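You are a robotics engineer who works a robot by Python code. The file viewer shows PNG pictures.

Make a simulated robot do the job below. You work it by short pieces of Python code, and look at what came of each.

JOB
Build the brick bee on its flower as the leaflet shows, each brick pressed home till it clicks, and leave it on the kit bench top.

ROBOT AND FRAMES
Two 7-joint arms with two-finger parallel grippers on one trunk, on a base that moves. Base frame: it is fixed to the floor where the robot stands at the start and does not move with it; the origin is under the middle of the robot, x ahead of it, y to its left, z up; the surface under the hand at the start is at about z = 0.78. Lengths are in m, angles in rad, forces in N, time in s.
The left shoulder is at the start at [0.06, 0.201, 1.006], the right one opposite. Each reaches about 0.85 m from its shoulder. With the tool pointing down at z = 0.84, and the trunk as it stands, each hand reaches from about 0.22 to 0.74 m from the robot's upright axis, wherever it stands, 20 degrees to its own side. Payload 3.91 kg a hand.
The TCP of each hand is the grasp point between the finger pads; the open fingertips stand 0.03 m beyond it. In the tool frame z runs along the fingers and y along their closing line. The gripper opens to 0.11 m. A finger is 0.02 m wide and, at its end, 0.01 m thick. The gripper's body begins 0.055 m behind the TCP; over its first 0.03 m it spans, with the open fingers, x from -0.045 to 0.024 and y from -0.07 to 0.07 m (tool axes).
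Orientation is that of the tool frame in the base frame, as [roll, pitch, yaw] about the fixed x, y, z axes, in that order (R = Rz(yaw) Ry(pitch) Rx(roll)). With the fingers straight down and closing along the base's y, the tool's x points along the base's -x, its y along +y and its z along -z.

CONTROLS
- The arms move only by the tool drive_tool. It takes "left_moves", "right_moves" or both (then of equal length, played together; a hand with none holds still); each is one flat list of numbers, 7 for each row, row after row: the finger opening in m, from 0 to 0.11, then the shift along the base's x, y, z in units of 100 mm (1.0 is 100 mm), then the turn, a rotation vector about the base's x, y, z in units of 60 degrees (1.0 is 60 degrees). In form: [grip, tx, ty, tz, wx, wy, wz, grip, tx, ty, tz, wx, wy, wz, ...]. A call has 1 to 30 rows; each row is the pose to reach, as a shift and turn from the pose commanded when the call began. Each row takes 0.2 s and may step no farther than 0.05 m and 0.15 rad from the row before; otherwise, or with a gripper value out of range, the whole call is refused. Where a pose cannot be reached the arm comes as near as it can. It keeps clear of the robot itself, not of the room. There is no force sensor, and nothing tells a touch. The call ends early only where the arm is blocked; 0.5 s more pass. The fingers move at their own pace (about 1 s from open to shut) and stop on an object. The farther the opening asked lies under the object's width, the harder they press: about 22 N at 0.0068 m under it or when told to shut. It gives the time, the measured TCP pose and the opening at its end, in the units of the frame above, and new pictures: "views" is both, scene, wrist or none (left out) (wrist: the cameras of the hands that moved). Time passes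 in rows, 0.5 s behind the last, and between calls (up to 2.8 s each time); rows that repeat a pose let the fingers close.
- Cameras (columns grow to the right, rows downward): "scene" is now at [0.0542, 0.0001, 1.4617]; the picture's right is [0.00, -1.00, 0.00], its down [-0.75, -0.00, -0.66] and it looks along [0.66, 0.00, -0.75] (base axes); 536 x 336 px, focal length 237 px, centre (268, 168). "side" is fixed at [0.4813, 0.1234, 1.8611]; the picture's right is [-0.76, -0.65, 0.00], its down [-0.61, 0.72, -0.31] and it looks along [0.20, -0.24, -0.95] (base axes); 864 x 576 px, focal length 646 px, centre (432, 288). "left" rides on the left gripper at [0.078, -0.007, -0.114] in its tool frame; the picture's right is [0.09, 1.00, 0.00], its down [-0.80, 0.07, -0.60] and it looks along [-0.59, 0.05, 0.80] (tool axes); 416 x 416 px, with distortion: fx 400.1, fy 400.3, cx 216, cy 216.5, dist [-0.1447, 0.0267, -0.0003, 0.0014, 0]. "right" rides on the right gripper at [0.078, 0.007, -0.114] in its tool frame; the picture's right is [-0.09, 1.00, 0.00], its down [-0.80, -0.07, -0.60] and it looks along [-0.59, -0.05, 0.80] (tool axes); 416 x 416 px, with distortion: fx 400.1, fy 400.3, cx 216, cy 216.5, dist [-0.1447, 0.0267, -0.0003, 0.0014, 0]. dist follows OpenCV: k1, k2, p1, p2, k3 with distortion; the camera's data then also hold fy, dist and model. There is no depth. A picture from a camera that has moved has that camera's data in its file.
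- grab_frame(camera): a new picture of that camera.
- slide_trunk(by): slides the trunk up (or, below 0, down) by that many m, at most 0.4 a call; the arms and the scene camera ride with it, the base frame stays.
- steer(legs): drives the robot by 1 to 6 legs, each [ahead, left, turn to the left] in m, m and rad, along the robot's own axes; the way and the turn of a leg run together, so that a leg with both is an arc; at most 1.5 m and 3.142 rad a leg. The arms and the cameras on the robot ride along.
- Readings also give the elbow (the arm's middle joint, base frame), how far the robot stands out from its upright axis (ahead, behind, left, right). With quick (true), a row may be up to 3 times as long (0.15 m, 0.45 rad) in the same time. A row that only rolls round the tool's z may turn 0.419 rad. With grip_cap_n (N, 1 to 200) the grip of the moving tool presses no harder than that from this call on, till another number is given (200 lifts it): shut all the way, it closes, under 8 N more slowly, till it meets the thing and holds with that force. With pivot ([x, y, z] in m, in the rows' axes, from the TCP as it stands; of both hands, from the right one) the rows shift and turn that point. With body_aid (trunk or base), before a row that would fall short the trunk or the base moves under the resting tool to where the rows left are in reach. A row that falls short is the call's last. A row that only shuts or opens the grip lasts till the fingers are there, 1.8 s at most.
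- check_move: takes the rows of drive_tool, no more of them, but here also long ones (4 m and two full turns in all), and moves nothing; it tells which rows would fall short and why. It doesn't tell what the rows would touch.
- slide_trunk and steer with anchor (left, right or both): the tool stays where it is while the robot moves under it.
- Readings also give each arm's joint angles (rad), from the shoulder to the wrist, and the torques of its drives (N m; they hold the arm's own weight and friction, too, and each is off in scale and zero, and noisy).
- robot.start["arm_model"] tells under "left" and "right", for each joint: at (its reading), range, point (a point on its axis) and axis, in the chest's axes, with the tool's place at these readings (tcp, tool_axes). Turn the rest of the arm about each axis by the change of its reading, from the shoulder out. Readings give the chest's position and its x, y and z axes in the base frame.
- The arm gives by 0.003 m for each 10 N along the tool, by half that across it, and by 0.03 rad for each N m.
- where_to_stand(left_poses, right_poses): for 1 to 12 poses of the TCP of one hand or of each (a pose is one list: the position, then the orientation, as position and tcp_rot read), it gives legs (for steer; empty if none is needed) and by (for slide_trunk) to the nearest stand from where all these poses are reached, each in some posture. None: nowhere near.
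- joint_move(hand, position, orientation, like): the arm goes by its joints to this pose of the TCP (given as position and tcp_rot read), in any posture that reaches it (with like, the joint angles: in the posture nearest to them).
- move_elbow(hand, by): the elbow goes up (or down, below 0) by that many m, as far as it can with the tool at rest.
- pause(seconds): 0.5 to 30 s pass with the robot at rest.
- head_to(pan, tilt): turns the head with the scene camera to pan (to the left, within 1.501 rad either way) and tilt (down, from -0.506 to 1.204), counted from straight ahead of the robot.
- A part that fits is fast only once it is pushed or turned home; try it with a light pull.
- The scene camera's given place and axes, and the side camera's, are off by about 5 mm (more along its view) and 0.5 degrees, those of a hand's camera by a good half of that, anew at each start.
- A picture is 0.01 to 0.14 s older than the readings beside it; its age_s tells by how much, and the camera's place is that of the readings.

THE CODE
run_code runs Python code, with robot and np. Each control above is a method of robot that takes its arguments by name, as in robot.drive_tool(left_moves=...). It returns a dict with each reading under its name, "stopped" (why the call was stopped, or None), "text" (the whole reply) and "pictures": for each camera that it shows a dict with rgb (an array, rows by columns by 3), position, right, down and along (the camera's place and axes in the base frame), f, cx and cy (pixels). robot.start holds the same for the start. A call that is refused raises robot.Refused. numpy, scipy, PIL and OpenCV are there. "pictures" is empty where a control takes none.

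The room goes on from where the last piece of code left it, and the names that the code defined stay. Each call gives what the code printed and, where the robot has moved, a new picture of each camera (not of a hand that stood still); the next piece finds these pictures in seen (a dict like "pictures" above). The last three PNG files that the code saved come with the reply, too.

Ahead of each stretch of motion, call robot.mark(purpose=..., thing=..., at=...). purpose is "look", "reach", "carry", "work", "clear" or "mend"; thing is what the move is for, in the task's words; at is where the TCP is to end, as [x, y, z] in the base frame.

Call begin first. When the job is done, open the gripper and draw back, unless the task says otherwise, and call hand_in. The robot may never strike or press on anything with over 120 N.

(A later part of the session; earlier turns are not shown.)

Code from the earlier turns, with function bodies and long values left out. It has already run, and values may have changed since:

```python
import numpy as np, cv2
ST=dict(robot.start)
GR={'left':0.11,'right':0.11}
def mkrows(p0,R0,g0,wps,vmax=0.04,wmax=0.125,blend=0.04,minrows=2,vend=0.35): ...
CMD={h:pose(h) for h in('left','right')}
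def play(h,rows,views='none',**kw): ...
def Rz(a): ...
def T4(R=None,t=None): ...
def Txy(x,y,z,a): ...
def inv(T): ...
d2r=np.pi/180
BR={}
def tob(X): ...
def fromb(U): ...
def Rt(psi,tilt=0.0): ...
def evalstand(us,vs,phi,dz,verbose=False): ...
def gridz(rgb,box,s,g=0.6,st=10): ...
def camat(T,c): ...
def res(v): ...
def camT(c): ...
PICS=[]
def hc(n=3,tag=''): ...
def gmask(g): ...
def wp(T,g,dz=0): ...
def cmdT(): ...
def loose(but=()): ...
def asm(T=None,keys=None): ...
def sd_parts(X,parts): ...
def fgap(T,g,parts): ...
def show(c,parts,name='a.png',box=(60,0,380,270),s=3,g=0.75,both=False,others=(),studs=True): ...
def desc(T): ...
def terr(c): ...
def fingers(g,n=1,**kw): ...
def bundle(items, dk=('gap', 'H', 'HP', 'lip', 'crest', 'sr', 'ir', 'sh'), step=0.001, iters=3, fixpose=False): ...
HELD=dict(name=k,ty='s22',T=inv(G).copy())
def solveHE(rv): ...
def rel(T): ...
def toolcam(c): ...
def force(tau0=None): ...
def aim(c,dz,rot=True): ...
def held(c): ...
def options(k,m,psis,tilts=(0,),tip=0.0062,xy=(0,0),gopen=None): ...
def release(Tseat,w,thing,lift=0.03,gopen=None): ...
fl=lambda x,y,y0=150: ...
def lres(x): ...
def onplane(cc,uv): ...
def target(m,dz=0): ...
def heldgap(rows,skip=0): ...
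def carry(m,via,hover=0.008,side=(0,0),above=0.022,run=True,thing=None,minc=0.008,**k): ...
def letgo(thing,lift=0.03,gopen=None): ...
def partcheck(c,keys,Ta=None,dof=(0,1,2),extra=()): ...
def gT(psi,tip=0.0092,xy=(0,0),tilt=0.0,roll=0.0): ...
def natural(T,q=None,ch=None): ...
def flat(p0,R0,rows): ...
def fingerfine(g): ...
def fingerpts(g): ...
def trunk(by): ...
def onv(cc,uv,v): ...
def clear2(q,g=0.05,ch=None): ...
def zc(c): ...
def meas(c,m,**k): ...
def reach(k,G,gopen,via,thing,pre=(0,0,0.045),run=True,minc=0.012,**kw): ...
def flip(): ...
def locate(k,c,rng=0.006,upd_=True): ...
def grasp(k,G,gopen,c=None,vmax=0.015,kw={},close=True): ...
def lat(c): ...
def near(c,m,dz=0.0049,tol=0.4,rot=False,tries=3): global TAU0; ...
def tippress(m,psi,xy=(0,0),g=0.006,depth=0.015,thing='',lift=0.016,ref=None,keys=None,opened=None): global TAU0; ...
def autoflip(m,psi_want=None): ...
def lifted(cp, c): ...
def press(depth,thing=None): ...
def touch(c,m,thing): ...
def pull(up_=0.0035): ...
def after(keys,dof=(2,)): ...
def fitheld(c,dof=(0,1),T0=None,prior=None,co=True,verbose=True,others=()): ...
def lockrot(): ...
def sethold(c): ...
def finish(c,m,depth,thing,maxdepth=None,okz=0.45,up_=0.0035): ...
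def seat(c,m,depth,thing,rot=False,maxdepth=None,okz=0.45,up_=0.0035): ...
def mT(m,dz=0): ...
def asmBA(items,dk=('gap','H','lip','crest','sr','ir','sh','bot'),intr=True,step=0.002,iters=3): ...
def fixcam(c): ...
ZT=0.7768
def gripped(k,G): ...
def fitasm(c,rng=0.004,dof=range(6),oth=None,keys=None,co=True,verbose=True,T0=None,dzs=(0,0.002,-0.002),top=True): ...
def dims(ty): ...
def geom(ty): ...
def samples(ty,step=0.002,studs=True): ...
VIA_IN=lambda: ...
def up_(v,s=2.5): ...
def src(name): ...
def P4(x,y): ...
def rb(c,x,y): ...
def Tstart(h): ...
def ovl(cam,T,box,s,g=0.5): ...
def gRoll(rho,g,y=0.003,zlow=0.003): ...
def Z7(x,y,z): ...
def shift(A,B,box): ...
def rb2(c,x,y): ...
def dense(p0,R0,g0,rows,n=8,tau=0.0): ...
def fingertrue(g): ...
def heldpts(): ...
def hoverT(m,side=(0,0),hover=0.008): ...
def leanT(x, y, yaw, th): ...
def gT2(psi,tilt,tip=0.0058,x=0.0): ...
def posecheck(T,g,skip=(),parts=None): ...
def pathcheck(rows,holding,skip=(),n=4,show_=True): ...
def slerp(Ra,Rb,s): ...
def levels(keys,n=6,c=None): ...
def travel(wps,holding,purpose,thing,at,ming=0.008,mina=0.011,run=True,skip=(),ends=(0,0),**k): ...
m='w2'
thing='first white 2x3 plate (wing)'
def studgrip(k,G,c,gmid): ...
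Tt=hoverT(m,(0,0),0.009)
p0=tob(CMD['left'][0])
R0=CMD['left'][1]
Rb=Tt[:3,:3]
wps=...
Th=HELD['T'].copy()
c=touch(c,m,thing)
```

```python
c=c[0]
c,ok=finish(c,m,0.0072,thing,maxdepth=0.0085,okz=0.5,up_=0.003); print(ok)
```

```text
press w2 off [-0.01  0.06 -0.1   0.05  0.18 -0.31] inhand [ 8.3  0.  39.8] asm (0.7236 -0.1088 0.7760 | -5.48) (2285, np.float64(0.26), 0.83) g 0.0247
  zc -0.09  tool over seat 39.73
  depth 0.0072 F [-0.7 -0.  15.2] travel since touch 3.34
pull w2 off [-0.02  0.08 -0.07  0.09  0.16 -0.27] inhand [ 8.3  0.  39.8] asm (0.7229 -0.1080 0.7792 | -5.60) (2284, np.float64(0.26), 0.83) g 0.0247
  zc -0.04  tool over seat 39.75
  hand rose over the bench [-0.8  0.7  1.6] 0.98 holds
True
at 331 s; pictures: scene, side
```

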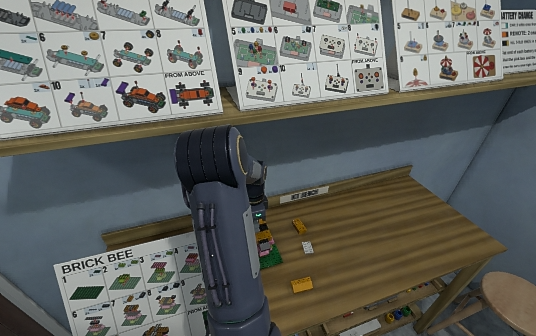

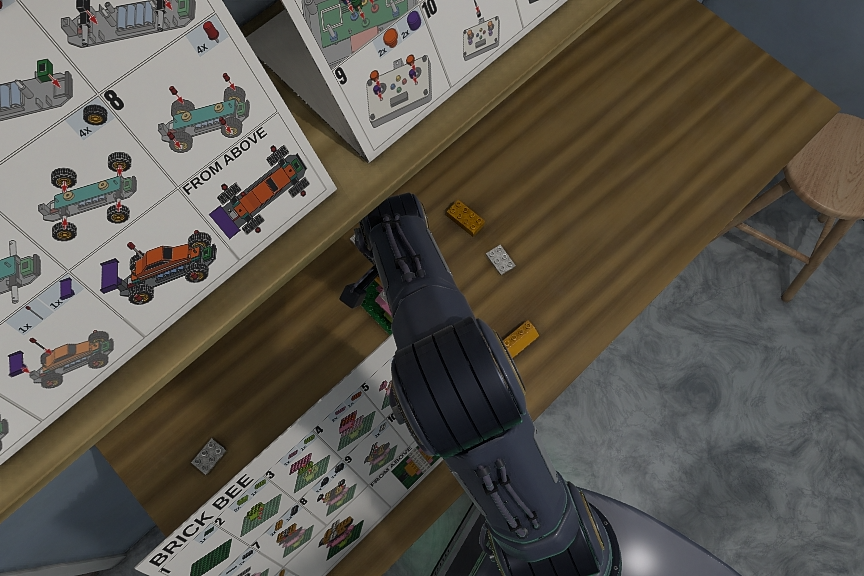

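```python
letgo(thing,lift=0.016,gopen=0.031)
k='white_L'; m='w1'; thing='second white 2x3 plate (wing)'; gopen=0.031
BR[k][1]=BR[k][1]@T4(Rz(np.pi),[0,0,0])
G=T4(Rt(np.pi),[0.008,0,0.0402]); Tg=BR[k][1]@G; print(tob(Tg[:3,3]),posecheck(Tg,gopen,[k]))
Tpre=T4(None,[0,0,0.03])@Tg; R0=CMD['left'][1]; Rb=Tg[:3,:3]; p0=tob(CMD['left'][0]); print(p0, GR['left'])
wps=[(fromb([0.305,0.012,0.947]),R0,gopen),(fromb([0.33,0.14,0.895]),slerp(R0,Rb,0.5),gopen),(fromb([0.325,0.28,0.86]),slerp(R0,Rb,0.9),gopen),wp(Tpre,gopen)]
if travel(wps,False,'reach',thing,Tg[:3,3],ming=0.009,vmax=0.042):
    c=hc(3,'pre '+k); print(terr(c)); locate(k,c)
    show(c,[tuple(BR[k])],'a.png',box=(130,40,310,220),s=4.5,g=0.8,both=True)
```

```text
[0.3175 0.3412 0.817 ] ('W -86 e0.000 q7 -2.22', {'leaflet': (28, 'fore2')}, 'hand 9000 finger 9000.0 tipz 6.8')
[ 0.2861 -0.063   0.9486] 0.031
rows 12 ikerr 0.0000 lim 0.44 q [ 1.82  0.6  -0.21  1.36  0.33  0.9  -2.21]
 gaps [12, 11, 10, 24, 56, 91, 99, 78, 45, 36, 29, 26, 26, 26, 26]
 arm {'leaflet': (0.0217, 'hand', 1), 'shelf': (0.0304, 'fore2', 1)}
(array([0.5, 1.7, 1.3]), array([ 0.13,  0.22, -0.11]))
white_L moved [1.5 0.8] -0.1 (0.8021 0.2958 0.7768 | 93.45) n 343 rms 0.39 inl 0.84 | z free (0.8020 0.2968 0.7789 | 93.43) 0.19 0.92 sdz 0.15
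at 336 s; pictures: scene, left, side, a.png
```

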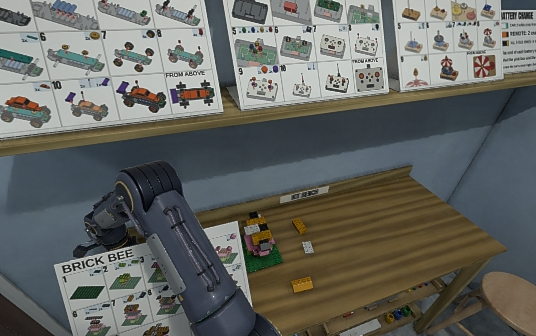

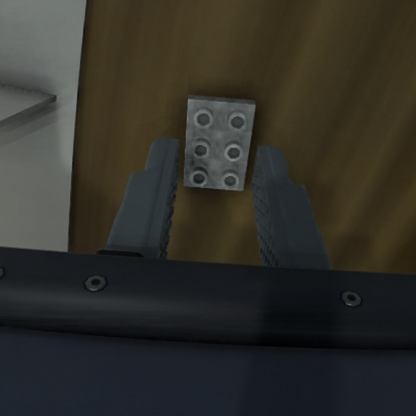

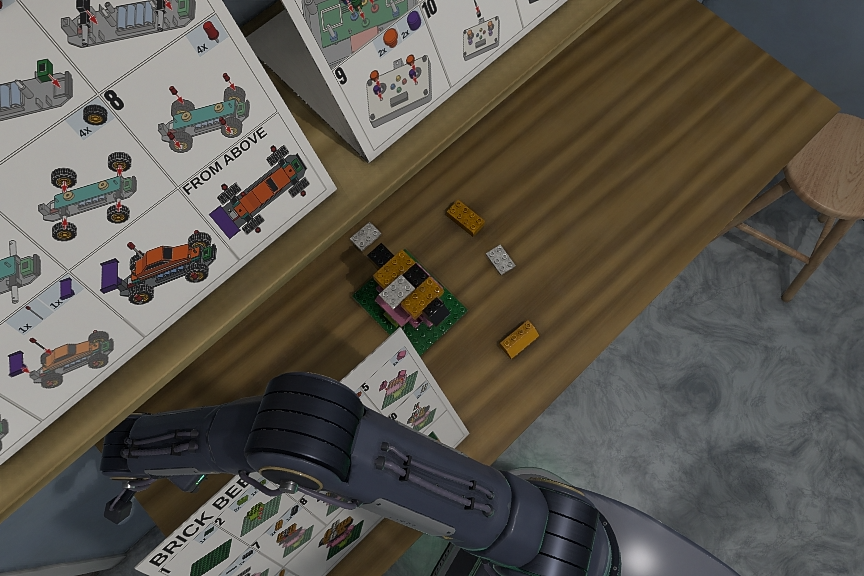

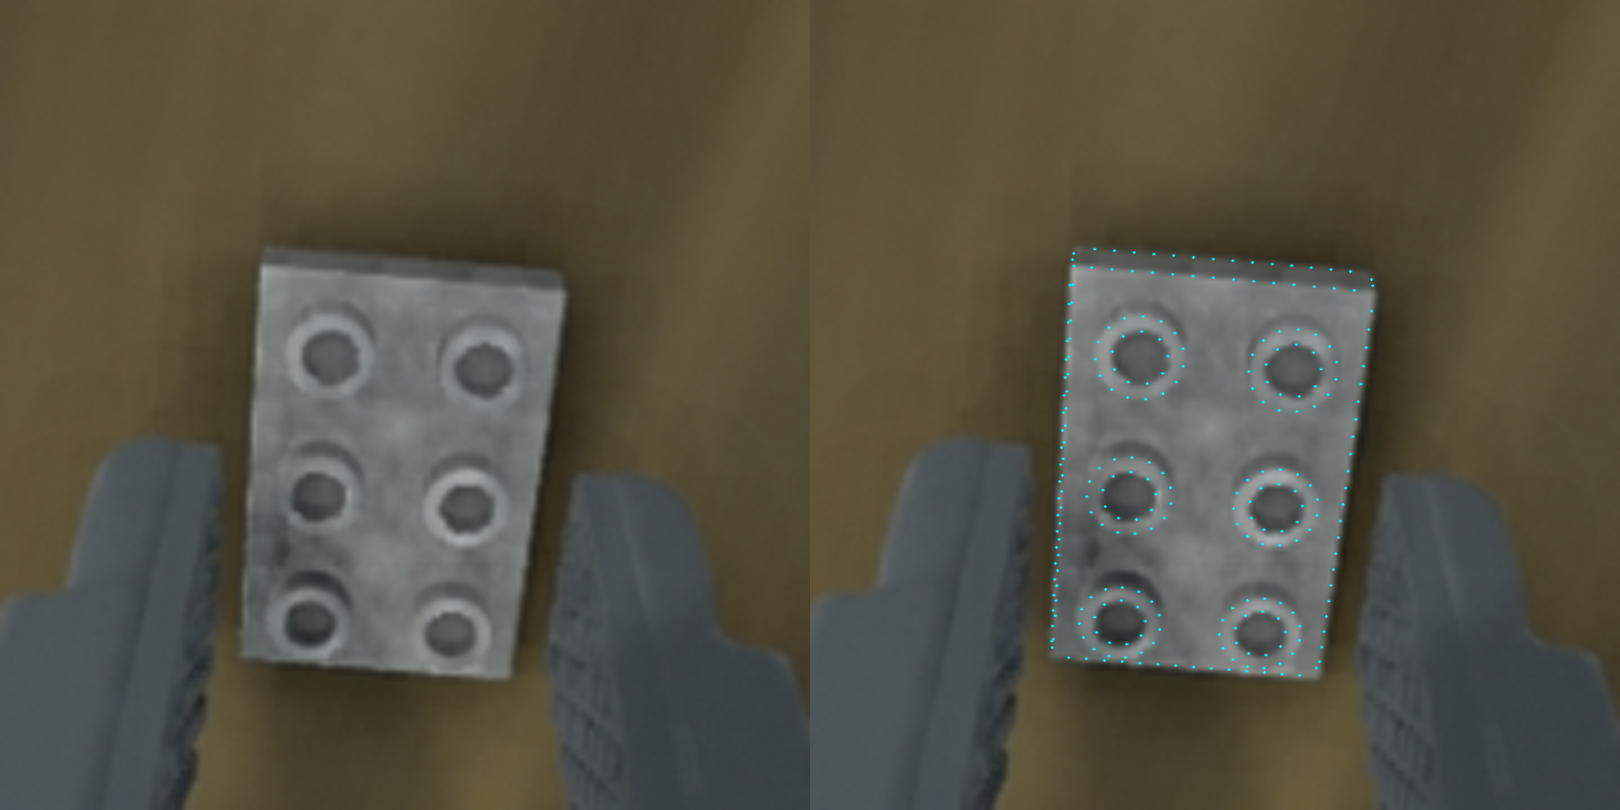

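```python
TAU0=np.array(ST['left_joint torques'])
c=grasp(k,G@T4(None,[0,0,0.0004]),gopen,c=c,vmax=0.012,close=False)
print('F',force().round(1),'width',ST['left_gripper_width'],terr(c))
T1,T2,s2=c['loc_'+k]; print('z fixed',rel(inv(c['tool'])@T1@G),' z free',rel(inv(c['tool'])@T2@G))
```

```text
white_L moved [-0.1  1.6] 0.0 (0.8020 0.2974 0.7768 | 93.47) n 273 rms 0.23 inl 0.95 | z free (0.8019 0.2977 0.7773 | 93.45) 0.19 0.95 sdz 0.13
in tool [-7.48    0.5863 40.1318] planned [-8.   0.  39.8]
F [ 0.3 -0.2 -0.7] width 0.0307 (array([-0.1,  2.1,  0.5]), array([0.24, 0.14, 0.01]))
z fixed [ 0.44  0.52  0.45 -0.12 -0.24 -0.01]  z free [ 0.69  0.5  -0.03 -0.12 -0.24  0.01]
at 338 s; pictures: scene, left, side
```

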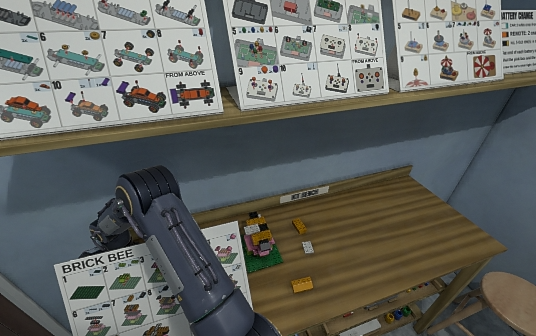

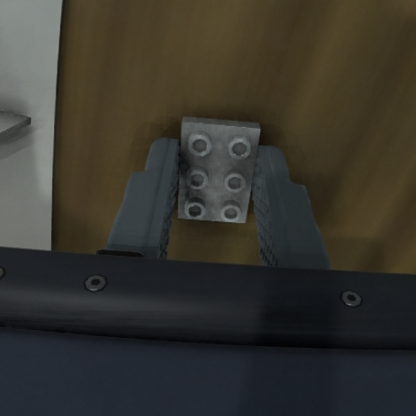

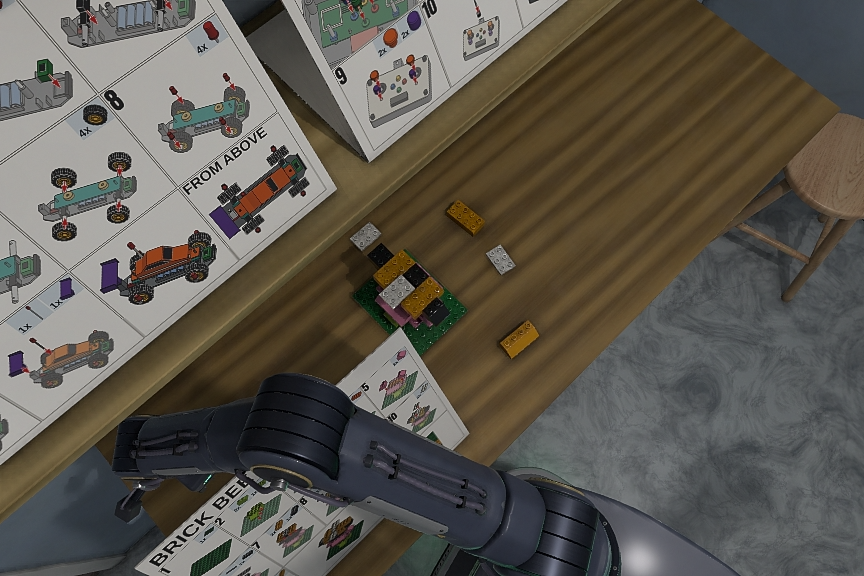

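```python
c=studgrip(k,G,c,0.0278); cgr=PICS[-1]
Tt=hoverT(m,(0,-0.004),0.0095); print(tob(Tt[:3,3]),posecheck(Tt,0.025))
p0=tob(CMD['left'][0]); R0=CMD['left'][1]; Rb=Tt[:3,:3]
wps=[(fromb(p0+[0.004,-0.01,0.035]),R0,0),(fromb([0.33,0.17,0.895]),slerp(R0,Rb,0.4),0),(fromb([0.305,0.04,0.952]),Rb,0),(fromb([0.288,-0.045,0.954]),Rb,0),wp(Tt,0,0.011),wp(Tt,0)]
if 0.0235<ST['left_gripper_width']<0.026 and travel(wps,True,'carry',thing,target(m)[:3,3],ming=0.008,ends=(1,2),vmax=0.04):
    c=hc(3,'hover '+m); c=meas(c,m,hdof=(0,1,2,5),verbose=True); fitheld(c,dof=range(6))
    show(c,asm(c['Ta'])+[('p23',c['Tb'])],'a.png',box=(80,0,360,270),s=3,g=0.75,both=True)
```

```text
correction [0.56 0.51 0.21]
width 0.0246 terr (array([1.5, 0.8, 1. ]), array([ 0.07,  0.2 , -0.  ]))
planned [-8.   0.  40.2] seen [-7.18  0.03 40.35] rms 0.20 inl 0.92 [0.08 0.03 0.15 0.17] table z 0.7776
held [-7.45  0.1  40.75] rot [-0.31 -0.42 -0.1 ] n 361 rms 0.19 inl 0.93 sd [0.14 0.08 0.21 0.67 0.31 0.24]
[ 0.2881 -0.0977  0.9418] ('W -95 e0.000 q7 -0.99', {}, 'hand 94 finger 11.0 tipz 131.6')
rows 14 ikerr 0.0000 lim 0.42 q [ 0.84  0.25 -0.04  1.71 -0.27  0.93 -0.96]
 gaps [99, 99, 99, 99, 99, 99, 99, 84, 49, 14, 9, 7, 9, 3, 2, 2, 4]
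 arm {'leaflet': (0.0197, 'hand', 10), 'shelf': (0.0283, 'fore2', 8)}
NOT RUN
at 338 s; pictures: scene, left, side
```

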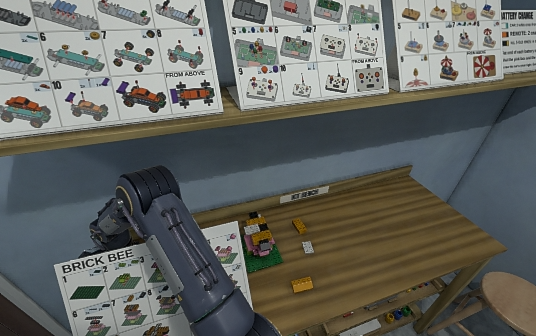

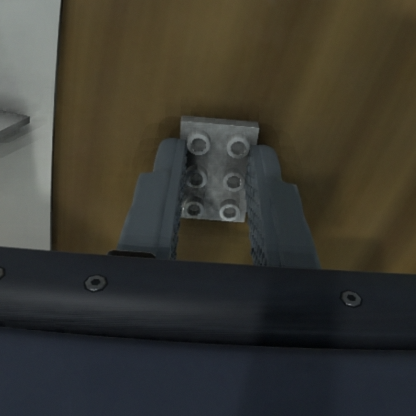

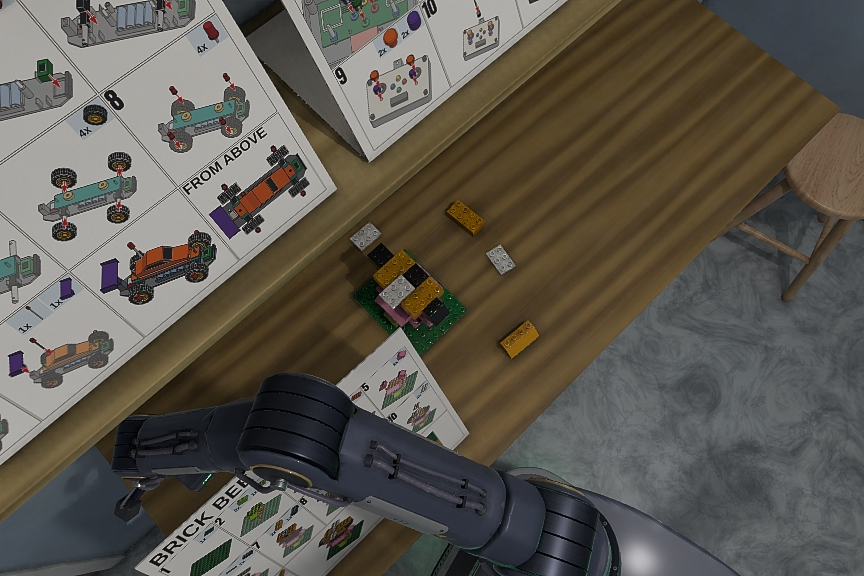

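```python
def travel(wps,holding,purpose,thing,at,ming=0.008,mina=0.011,run=True,skip=(),ends=(0,0),down=None,nd=3,**k):
    kk=dict(blend=0.012,vmax=0.035,wmax=0.14); kk.update(k)
    rows=mkrows(*CMD['left'],0 if holding else GR['left'],wps,**kk)
    if down is not None:
        p,R,g=rows[-1]
        for s in {2:(0.4,1.0),3:(0.15,0.6,1.0),4:(0.1,0.4,0.78,1.0)}[nd]: rows.append((p+(down[:3,3]-p)*s,slerp(R,down[:3,:3],s),g))
    gaps,worst,e_=pathcheck(rows,holding,skip)
    gg=gaps[ends[0]:len(gaps)-3-ends[1]] if ends[1] else gaps[ends[0]:]
    if not run or gg.min()<ming or gaps.min()<0.003 or min(v[0] for v in worst.values())<mina or e_>0.002: print('NOT RUN'); return False
    robot.mark(purpose=purpose,thing=thing,at=[float(x) for x in at]); r=play('left',rows)
    if r['stopped']: print('STOPPED',r['stopped'])
    return True
wps=[(fromb(p0+[0.004,-0.01,0.035]),R0,0),(fromb([0.33,0.17,0.897]),slerp(R0,Rb,0.4),0),(fromb([0.307,0.04,0.955]),Rb,0),(fromb([0.29,-0.04,0.957]),Rb,0),wp(Tt,0,0.014)]
if travel(wps,True,'carry',thing,target(m)[:3,3],ming=0.008,ends=(1,2),vmax=0.04,down=Tt,nd=2):
    c=hc(3,'hover '+m); c=meas(c,m,hdof=(0,1,2,5),verbose=True); fitheld(c,dof=range(6))
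    show(c,asm(c['Ta'])+[('p23',c['Tb'])],'a.png',box=(80,0,360,270),s=3,g=0.75,both=True)
```

```text
rows 16 ikerr 0.0000 lim 0.42 q [ 0.84  0.25 -0.03  1.71 -0.27  0.93 -0.96]
 gaps [99, 99, 99, 99, 99, 99, 99, 90, 55, 20, 13, 10, 12, 13, 8, 4, 4, 4, 4]
 arm {'leaflet': (0.0223, 'hand', 11), 'shelf': (0.026, 'fore2', 9)}
asm (0.7232 -0.1087 0.7776 | -5.53) tilt [-0.09 -0.42] n 1615 rms 0.24 inl 0.83 sd [0.03 0.05 0.05 0.08 0.05 0.03]
  top refit ([-0.0, 0.0, -0.01], 2185, 0.85)
held [-7.04  0.03 40.14] rot [ 0.    0.   -0.09] n 358 rms 0.21 inl 0.84 sd [0.09 0.03 0.16 0.18]
hover w1 off [-2.78  0.11 10.18  0.17  0.31  0.41] inhand [-7.   0.  40.1] asm (0.7232 -0.1087 0.7776 | -5.53) (1615, np.float64(0.24), 0.83) g 0.0246
held [-7.11  0.11 40.26] rot [-0.44 -0.07 -0.2 ] n 359 rms 0.20 inl 0.84 sd [0.14 0.08 0.22 0.73 0.33 0.26]
at 342 s; pictures: scene, left, side, a.png
```

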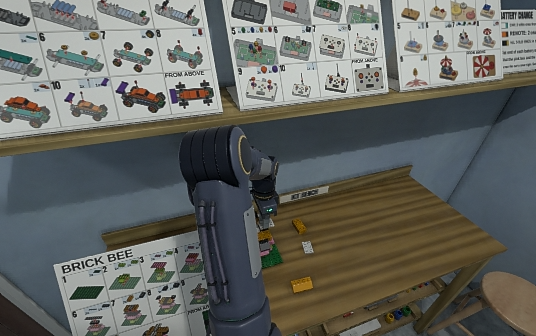

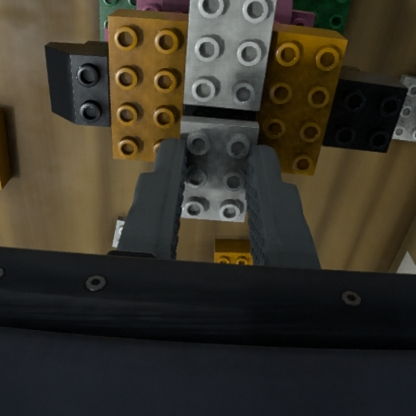

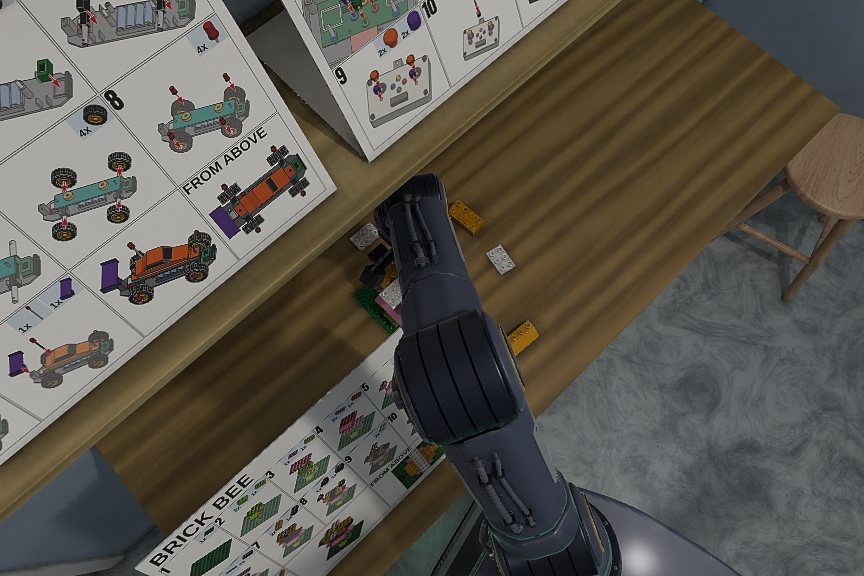

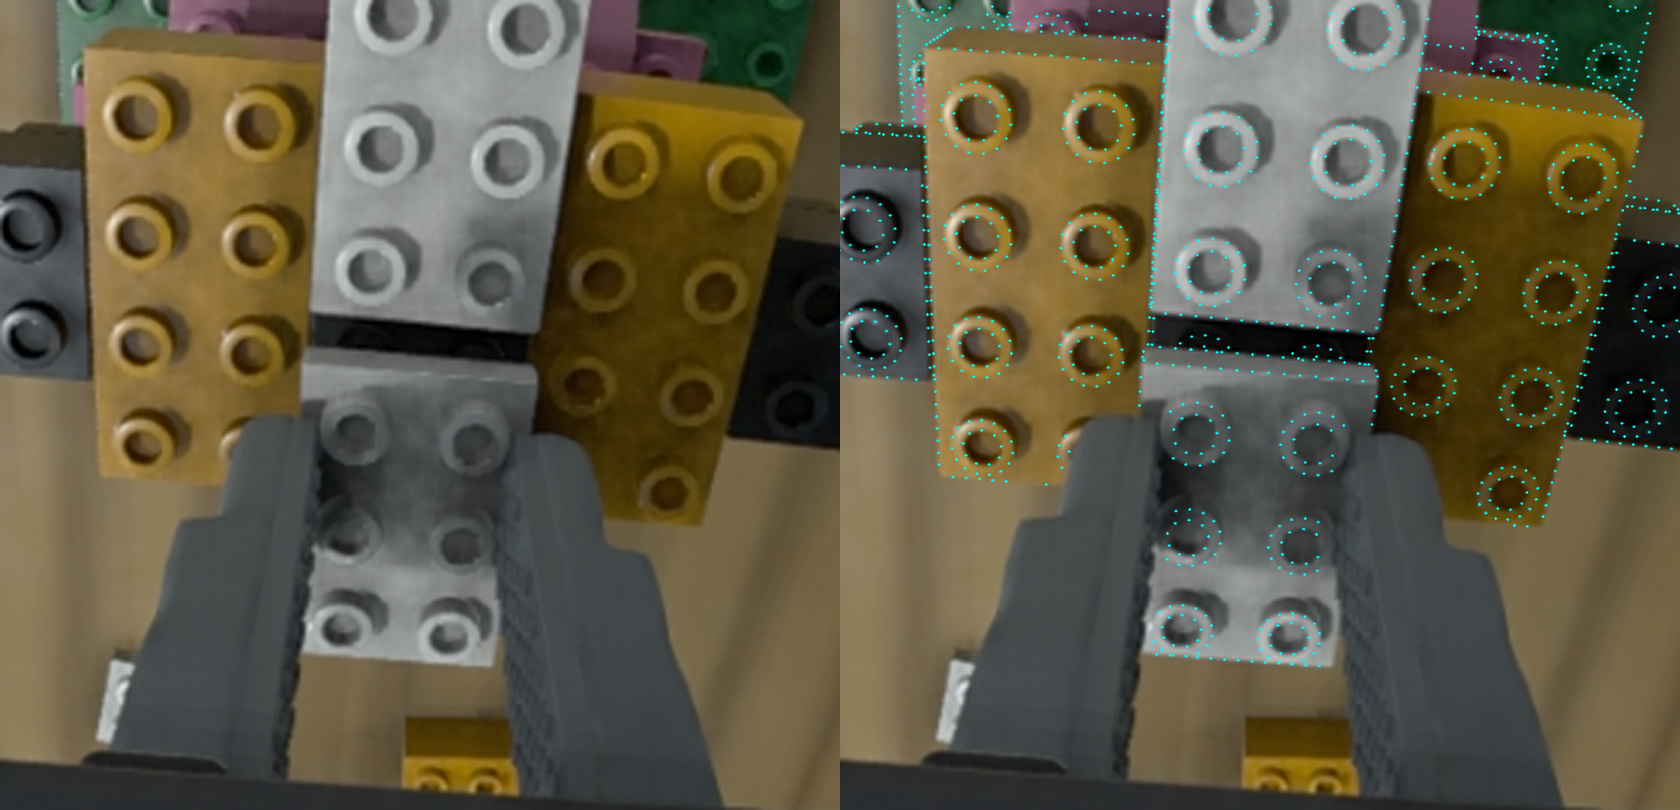

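```python
Th=HELD['T'].copy(); Th[2,3]=0.0404; Th[0,3]=-0.00722; HELD['T']=Th; HELD['zs']=[0.0404]*2; HELD['lock']=False
c=meas(c,m)
c=near(c,m)
c,ok=touch(c,m,thing)
if lat(c)<0.6 and c['off'][2,3]<0.0038:
    c,ok=finish(c,m,0.0072,thing,maxdepth=0.0085,okz=0.5,up_=0.003); print(ok)
```

```text
hover w1 off [-2.91  0.09  9.92  0.17  0.31  0.38] inhand [-7.2  0.  40.4] asm (0.7232 -0.1087 0.7776 | -5.53) (1615, np.float64(0.24), 0.83) g 0.0246
near w1 off [ 0.4  -1.36  4.68  0.25  0.31 -0.07] inhand [-7.2  0.1 40.4] asm (0.7235 -0.1087 0.7763 | -5.56) (1644, np.float64(0.25), 0.85) g 0.0246
near w1 off [ 0.19  0.13  3.99  0.2   0.2  -0.08] inhand [-7.2  0.  40.4] asm (0.7244 -0.1099 0.7767 | -5.58) (1634, np.float64(0.24), 0.85) g 0.0246
touch w1 off [ 0.17  0.14  3.7   0.11  0.21 -0.07] inhand [-7.2  0.  40.4] asm (0.7244 -0.1099 0.7767 | -5.58) (1631, np.float64(0.24), 0.85) g 0.0246
  F [0.4 1.5 4. ] zc 3.38
press w1 off [ 0.    0.05  0.2  -0.03  0.32 -0.01] inhand [-7.3  0.1 40.4] asm (0.7230 -0.1087 0.7762 | -5.57) (1630, np.float64(0.24), 0.85) g 0.0248
  zc 0.19  tool over seat 40.56
  depth 0.0072 F [-0.4  2.  14.9] travel since touch 3.50
pull w1 off [-0.01  0.04  0.2   0.03  0.33 -0.  ] inhand [-7.3  0.1 40.4] asm (0.7222 -0.1088 0.7796 | -5.66) (1626, np.float64(0.24), 0.85) g 0.0248
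  zc 0.21  tool over seat 40.55
  hand rose over the bench [-1.4 -0.6  2.8] 0.97 holds
True
at 347 s; pictures: scene, left, side
```

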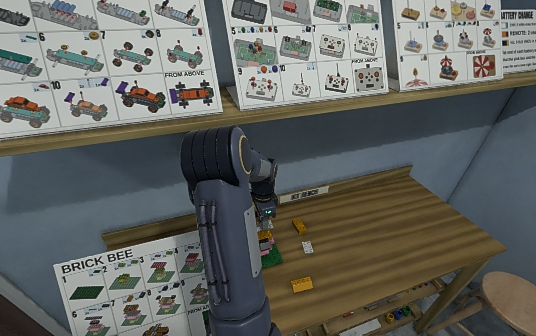

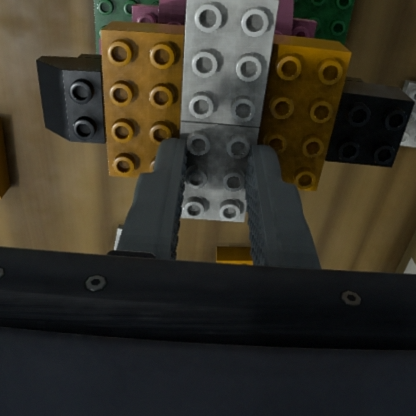

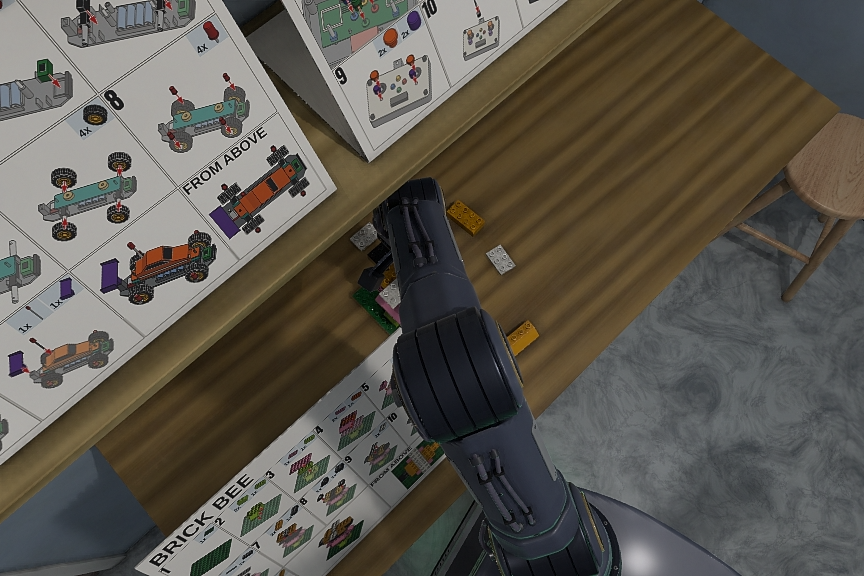

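```python
letgo(thing,lift=0.016,gopen=0.031)
c=levels(['w1','w2','k1','y1','y2','chin','tail'],n=4)
k='white_far'; m='w3'; thing='third white 2x3 plate (wing tip)'; gopen=0.047
BR[k][1]=Txy(0.866,-0.1555,ZT,(-96.35+180)*d2r)
G=T4(Rt(-np.pi/2),[0,0,0.0402]); Tg=BR[k][1]@G; print(tob(Tg[:3,3]),posecheck(Tg,gopen,[k]))
Tpre=T4(None,fromb([-0.004,0,0.03])-fromb([0,0,0]))@Tg; R0=CMD['left'][1]; Rb=Tg[:3,:3]; p0=tob(CMD['left'][0]); print(p0, GR['left'])
wps=[(fromb([0.315,-0.135,0.948]),slerp(R0,Rb,0.15),0.04),(fromb([0.375,-0.155,0.915]),slerp(R0,Rb,0.55),gopen),(fromb([0.418,-0.125,0.875]),slerp(R0,Rb,0.92),gopen),wp(Tpre,gopen)]
travel(wps,False,'reach',thing,Tg[:3,3],ming=0.009,run=False)
```

```text
asm (0.7221 -0.1085 0.7764 | -5.60) tilt [-0.18 -0.51] n 1993 rms 0.25 inl 0.84 sd [0.02 0.05 0.05 0.08 0.05 0.03]
  top refit ([-0.0, -0.01, -0.01], 2687, 0.86)
edges ['w1 0.45 (267)', 'w2 -0.10 (205)', 'k1 0.00 (0)', 'y1 0.00 (285)', 'y2 0.12 (179)', 'chin -0.11 (208)', 'tail -0.15 (244)']
studs ['w1 -0.05 (354)', 'w2 -0.05 (346)', 'k1 0.00 (0)', 'y1 -0.29 (413)', 'y2 -0.09 (413)', 'chin 0.01 (236)', 'tail 0.23 (118)']
[ 0.4349 -0.107   0.817 ] ('W -6 e0.000 q7 0.26', {'wall': (11, 'hand'), 'splash': (28, 'finger')}, 'hand 19 finger 54.4 tipz 6.8')
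[ 0.287  -0.0954  0.9493] 0.031
rows 13 ikerr 0.0000 lim 0.95 q [ 0.85  0.74 -0.29  1.12  0.02  1.    0.28]
 gaps [13, 12, 8, 8, 11, 19, 22, 21, 22, 24, 28, 35, 26, 26, 26, 26]
 arm {'model': (0.0291, 'hand', -1), 'shelf': (0.0207, 'fore1', 6), 'wall': (0.015, 'hand', 12), 'splash': (0.0345, 'finger', 12)}
NOT RUN
at 349 s; pictures: scene, left, side
```

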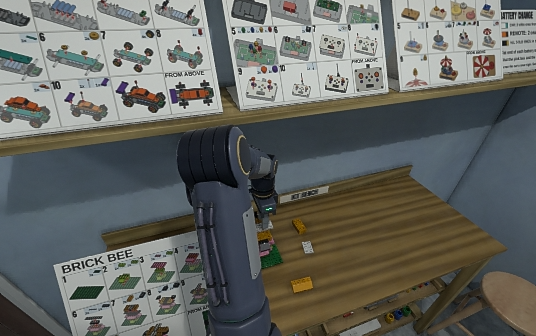

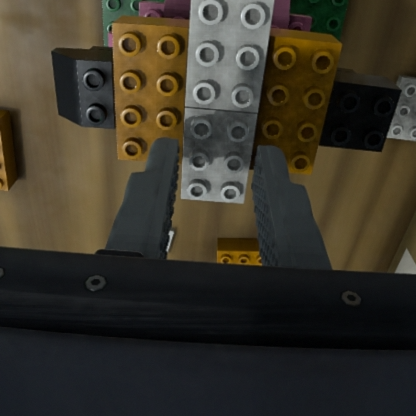

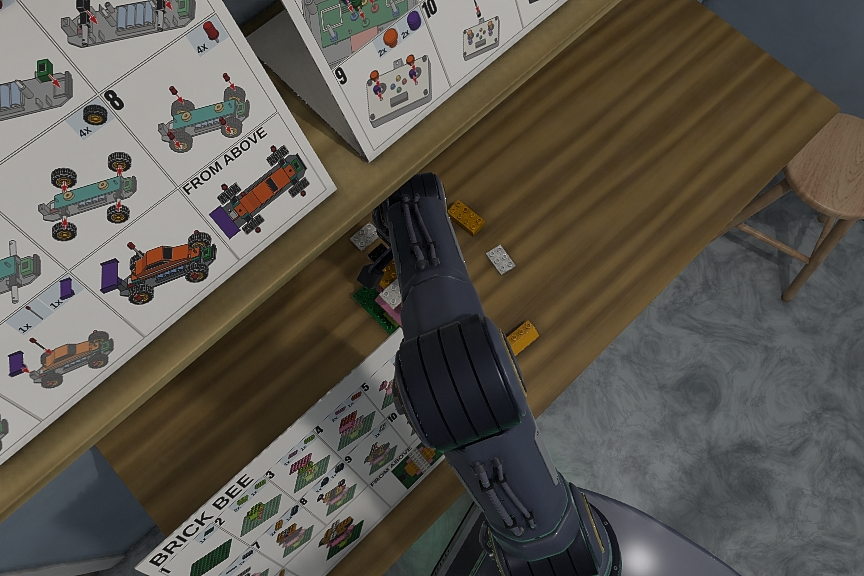

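```python
wps=[(fromb([0.315,-0.142,0.951]),slerp(R0,Rb,0.15),0.04),(fromb([0.375,-0.158,0.917]),slerp(R0,Rb,0.55),gopen),(fromb([0.418,-0.125,0.875]),slerp(R0,Rb,0.92),gopen),wp(Tpre,gopen)]
if travel(wps,False,'reach',thing,Tg[:3,3],ming=0.009):
    c=hc(3,'pre '+k); print(terr(c)); locate(k,c)
    show(c,[tuple(BR[k])],'a.png',box=(120,40,320,220),s=4,g=0.8,both=True); print(posecheck(BR[k][1]@G,gopen,[k]))
```

```text
rows 13 ikerr 0.0000 lim 0.95 q [ 0.85  0.74 -0.29  1.12  0.02  1.    0.28]
 gaps [13, 13, 12, 10, 16, 20, 26, 23, 24, 24, 28, 35, 26, 26, 26, 26]
 arm {'model': (0.0293, 'hand', -1), 'shelf': (0.0203, 'fore1', 5), 'wall': (0.015, 'hand', 12), 'splash': (0.0345, 'finger', 12)}
(array([-0.2,  0.3, -0.1]), array([-0.04,  0.14,  0.14]))
white_far moved [-0.2  1.1] 0.3 (0.8658 -0.1544 0.7768 | 83.91) n 323 rms 0.23 inl 0.95 | z free (0.8654 -0.1544 0.7777 | 83.90) 0.15 0.94 sdz 0.11
('W -6 e0.000 q7 0.29', {'wall': (11, 'hand'), 'splash': (29, 'finger')}, 'hand 19 finger 54.2 tipz 6.8')
at 352 s; pictures: scene, left, side, a.png
```

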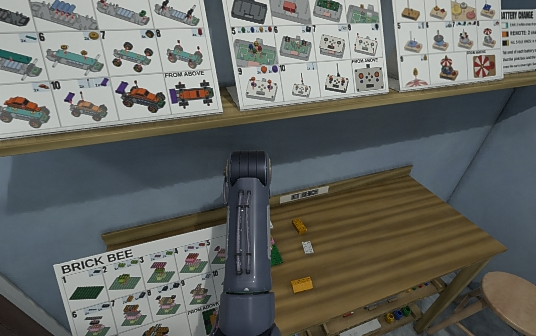

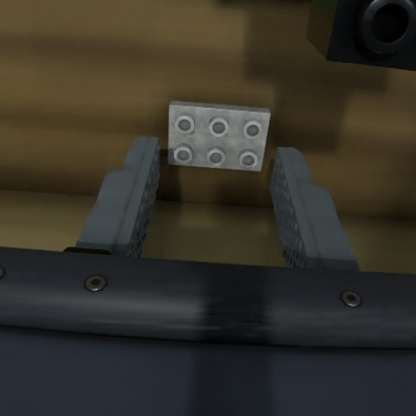

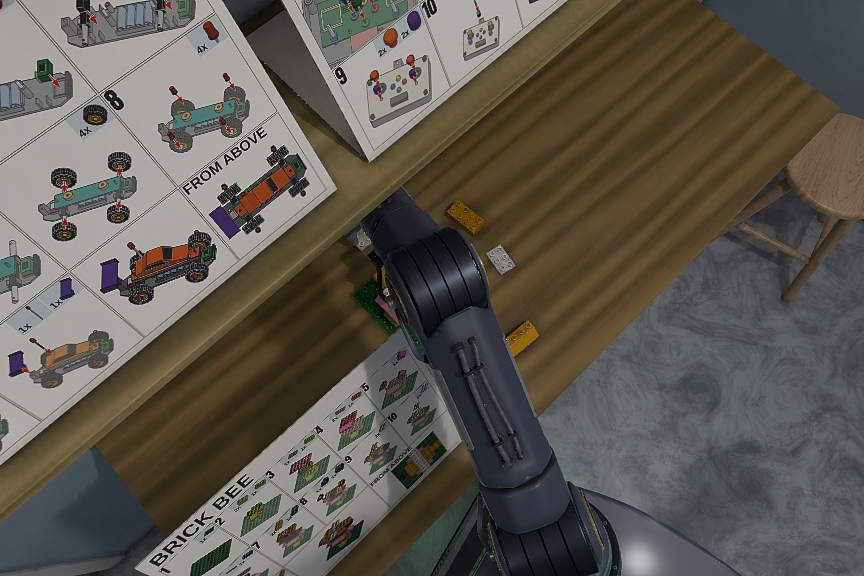

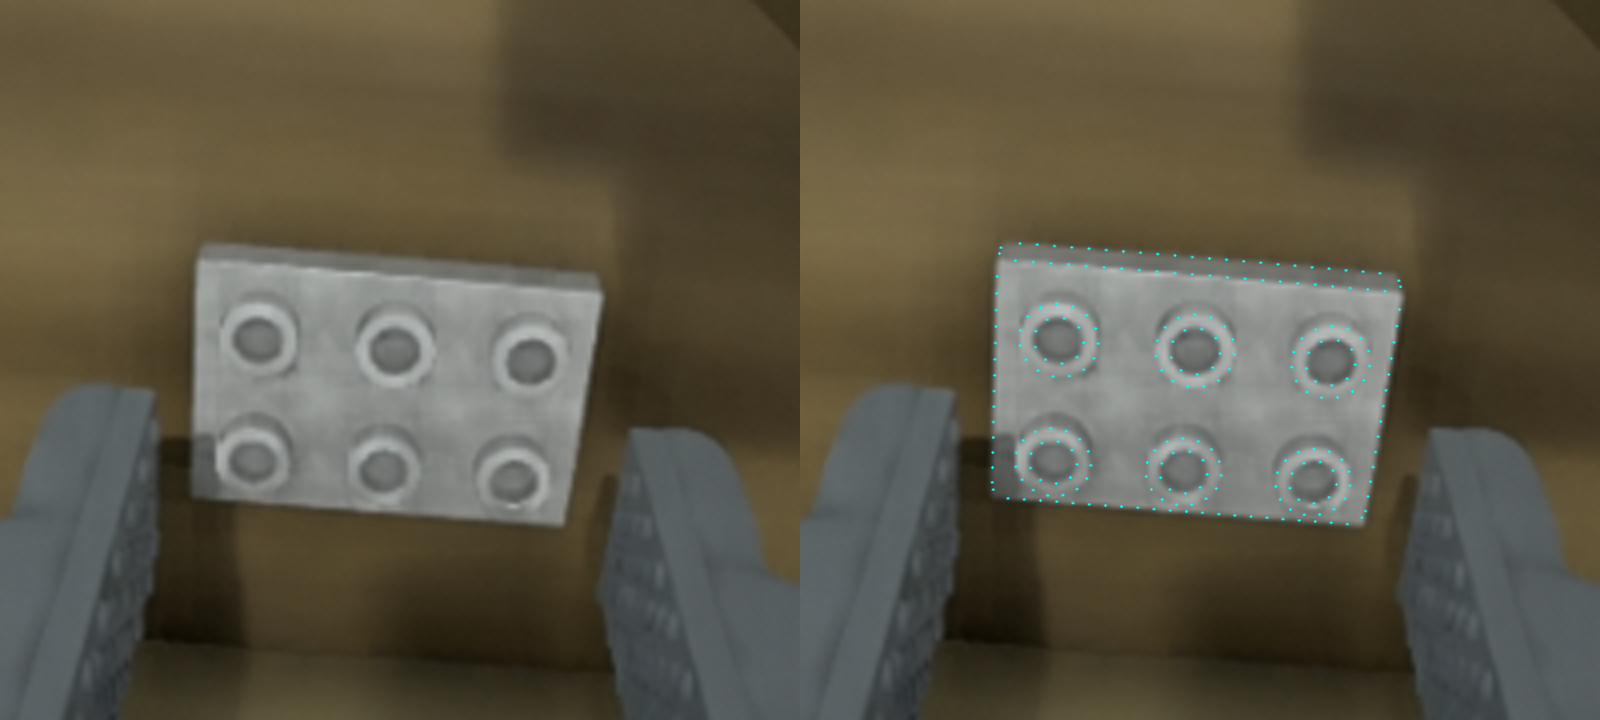

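```python
TAU0=np.array(ST['left_joint torques'])
c=grasp(k,G@T4(None,[0,0,0.0004]),gopen,c=c,vmax=0.012,close=False)
print('F',force().round(1),'width',ST['left_gripper_width'],terr(c))
T1,T2,s2=c['loc_'+k]; print('z fixed',rel(inv(c['tool'])@T1@G),' z free',rel(inv(c['tool'])@T2@G))
```

```text
white_far moved [0.1 1.1] -0.2 (0.8659 -0.1533 0.7768 | 83.73) n 298 rms 0.21 inl 0.87 | z free (0.8659 -0.1533 0.7767 | 83.72) 0.19 0.89 sdz 0.14
in tool [-0.1055  0.9147 41.0957] planned [ 0.   0.  39.8]
F [ 0.9 -0.3 -2.1] width 0.0466 (array([0.2, 0.5, 0.2]), array([ 0.09,  0.03, -0.27]))
z fixed [-0.01  0.97  0.75  0.09 -0.04 -0.09]  z free [-0.08  0.98  0.9   0.09 -0.04 -0.08]
at 354 s; pictures: scene, left, side
```

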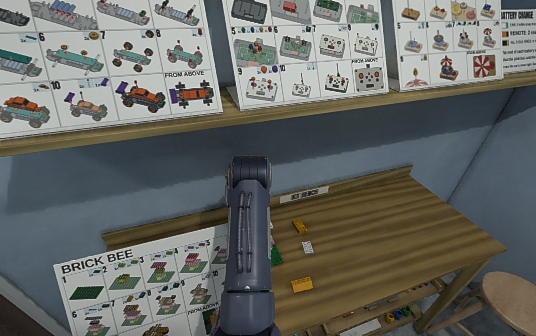

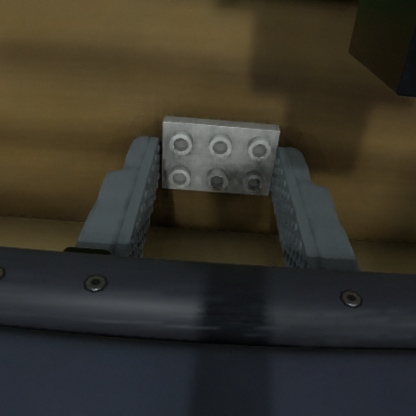

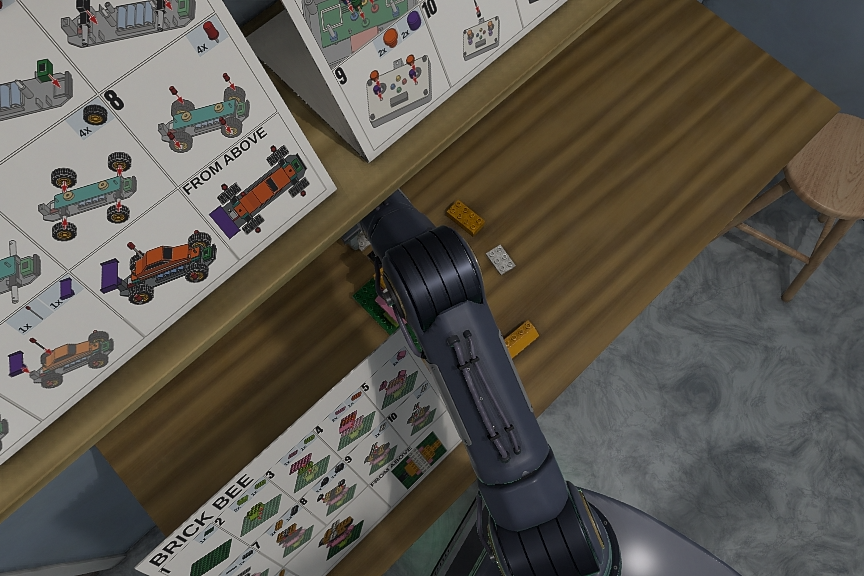

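```python
c=studgrip(k,G,c,0.0437); cgr=PICS[-1]
Tt=hoverT(m,(0,0),0.009); print(tob(Tt[:3,3]),posecheck(Tt,0.041))
p0=tob(CMD['left'][0]); R0=CMD['left'][1]; Rb=Tt[:3,:3]
wps=[(fromb(p0+[-0.005,-0.006,0.04]),R0,0),(fromb([0.39,-0.152,0.905]),Rb,0),(fromb([0.33,-0.165,0.95]),Rb,0),wp(Tt,0,0.008)]
travel(wps,True,'carry',thing,target(m)[:3,3],ming=0.008,ends=(1,2),down=Tt,nd=2,run=False)
```

```text
correction [-0.04  0.97  0.83]
width 0.0407 terr (array([-0.1, -0. , -0.2]), array([0.17, 0.28, 0.35]))
planned [ 0.   0.  40.2] seen [-0.06  0.09 40.03] rms 0.21 inl 0.90 [0.09 0.03 0.17 0.15] table z 0.7765
held [-0.39  0.09 40.46] rot [ 0.14 -0.84  0.08] n 408 rms 0.17 inl 0.90 sd [0.09 0.07 0.16 0.66 0.28 0.32]
[ 0.2882 -0.1167  0.9474] ('W -6 e0.000 q7 0.56', {}, 'hand 100 finger 11.3 tipz 137.2')
rows 11 ikerr 0.0000 lim 0.97 q [ 0.53  0.27 -0.35  1.68 -0.17  0.95  0.56]
 gaps [48, 41, 22, 16, 15, 16, 8, 4, 6, 10, 5, 5, 5, 5]
 arm {'model': (0.0207, 'hand', -1), 'shelf': (0.0226, 'fore1', 4), 'wall': (0.0118, 'hand', 0), 'splash': (0.0292, 'finger', 0)}
NOT RUN
at 355 s; pictures: scene, left, side
```

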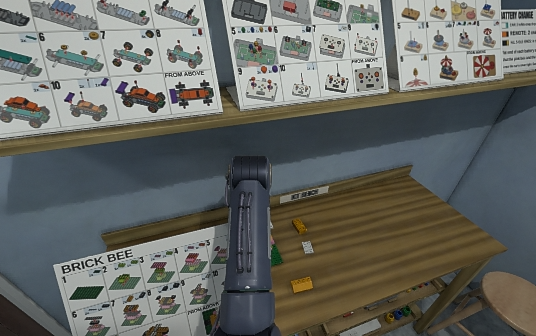

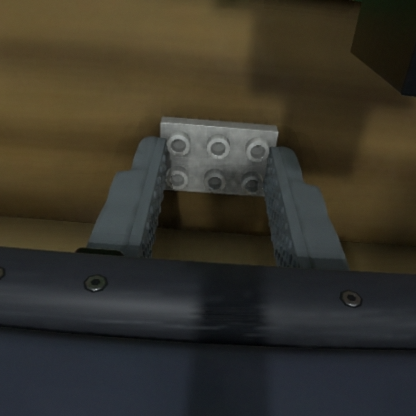

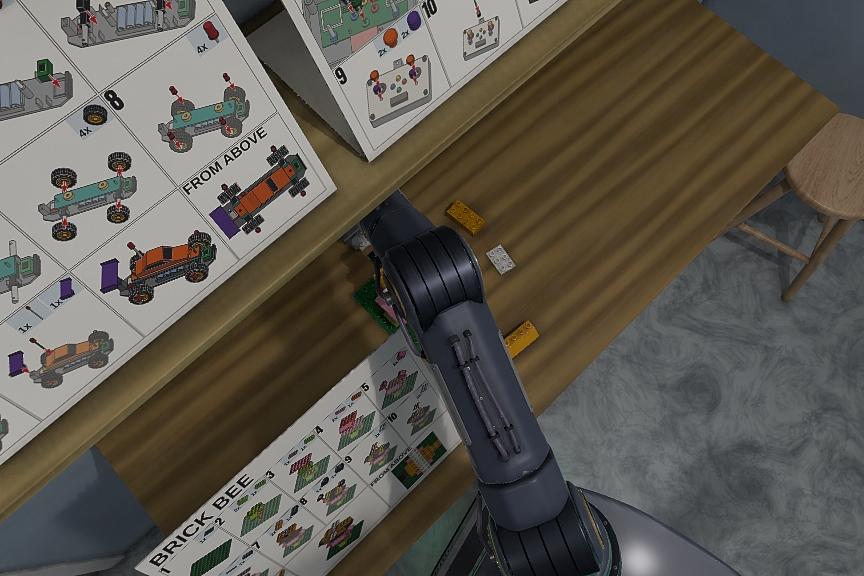

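```python
wps=[(fromb(p0+[-0.005,-0.008,0.04]),R0,0),(fromb([0.388,-0.162,0.912]),Rb,0),(fromb([0.325,-0.178,0.958]),Rb,0),wp(Tt,0,0.012)]
if travel(wps,True,'carry',thing,target(m)[:3,3],ming=0.008,ends=(1,1),down=Tt,nd=2):
    c=hc(3,'hover '+m); c=meas(c,m,hdof=(0,1,2,5),verbose=True); fitheld(c,dof=range(6))
    show(c,asm(c['Ta'])+[('p23',c['Tb'])],'a.png',box=(120,0,416,270),s=3,g=0.75,both=True)
```

```text
rows 12 ikerr 0.0000 lim 0.94 q [ 0.53  0.27 -0.35  1.68 -0.17  0.95  0.56]
 gaps [48, 41, 26, 21, 19, 23, 20, 14, 11, 13, 12, 5, 5, 5, 5]
 arm {'model': (0.0206, 'hand', -1), 'shelf': (0.0205, 'fore2', 6), 'wall': (0.0117, 'hand', 0), 'splash': (0.0292, 'finger', 0)}
asm (0.7219 -0.1088 0.7783 | -5.48) tilt [ 0.08 -0.41] n 1733 rms 0.24 inl 0.79 sd [0.04 0.02 0.08 0.04 0.06 0.05]
  top refit ([0.01, 0.02, -0.0], 1904, 0.77)
held [ 0.15  0.11 39.65] rot [0.  0.  0.1] n 408 rms 0.27 inl 0.83 sd [0.13 0.04 0.25 0.23]
hover w3 off [ 2.37 -0.79  9.84  0.15  0.22 -0.27] inhand [ 0.1  0.1 39.7] asm (0.7219 -0.1088 0.7783 | -5.49) (1733, np.float64(0.24), 0.79) g 0.0407
held [-0.4   0.07 40.41] rot [ 0.13 -1.47  0.11] n 408 rms 0.19 inl 0.87 sd [0.11 0.08 0.18 0.77 0.36 0.38]
at 358 s; pictures: scene, left, side, a.png
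```

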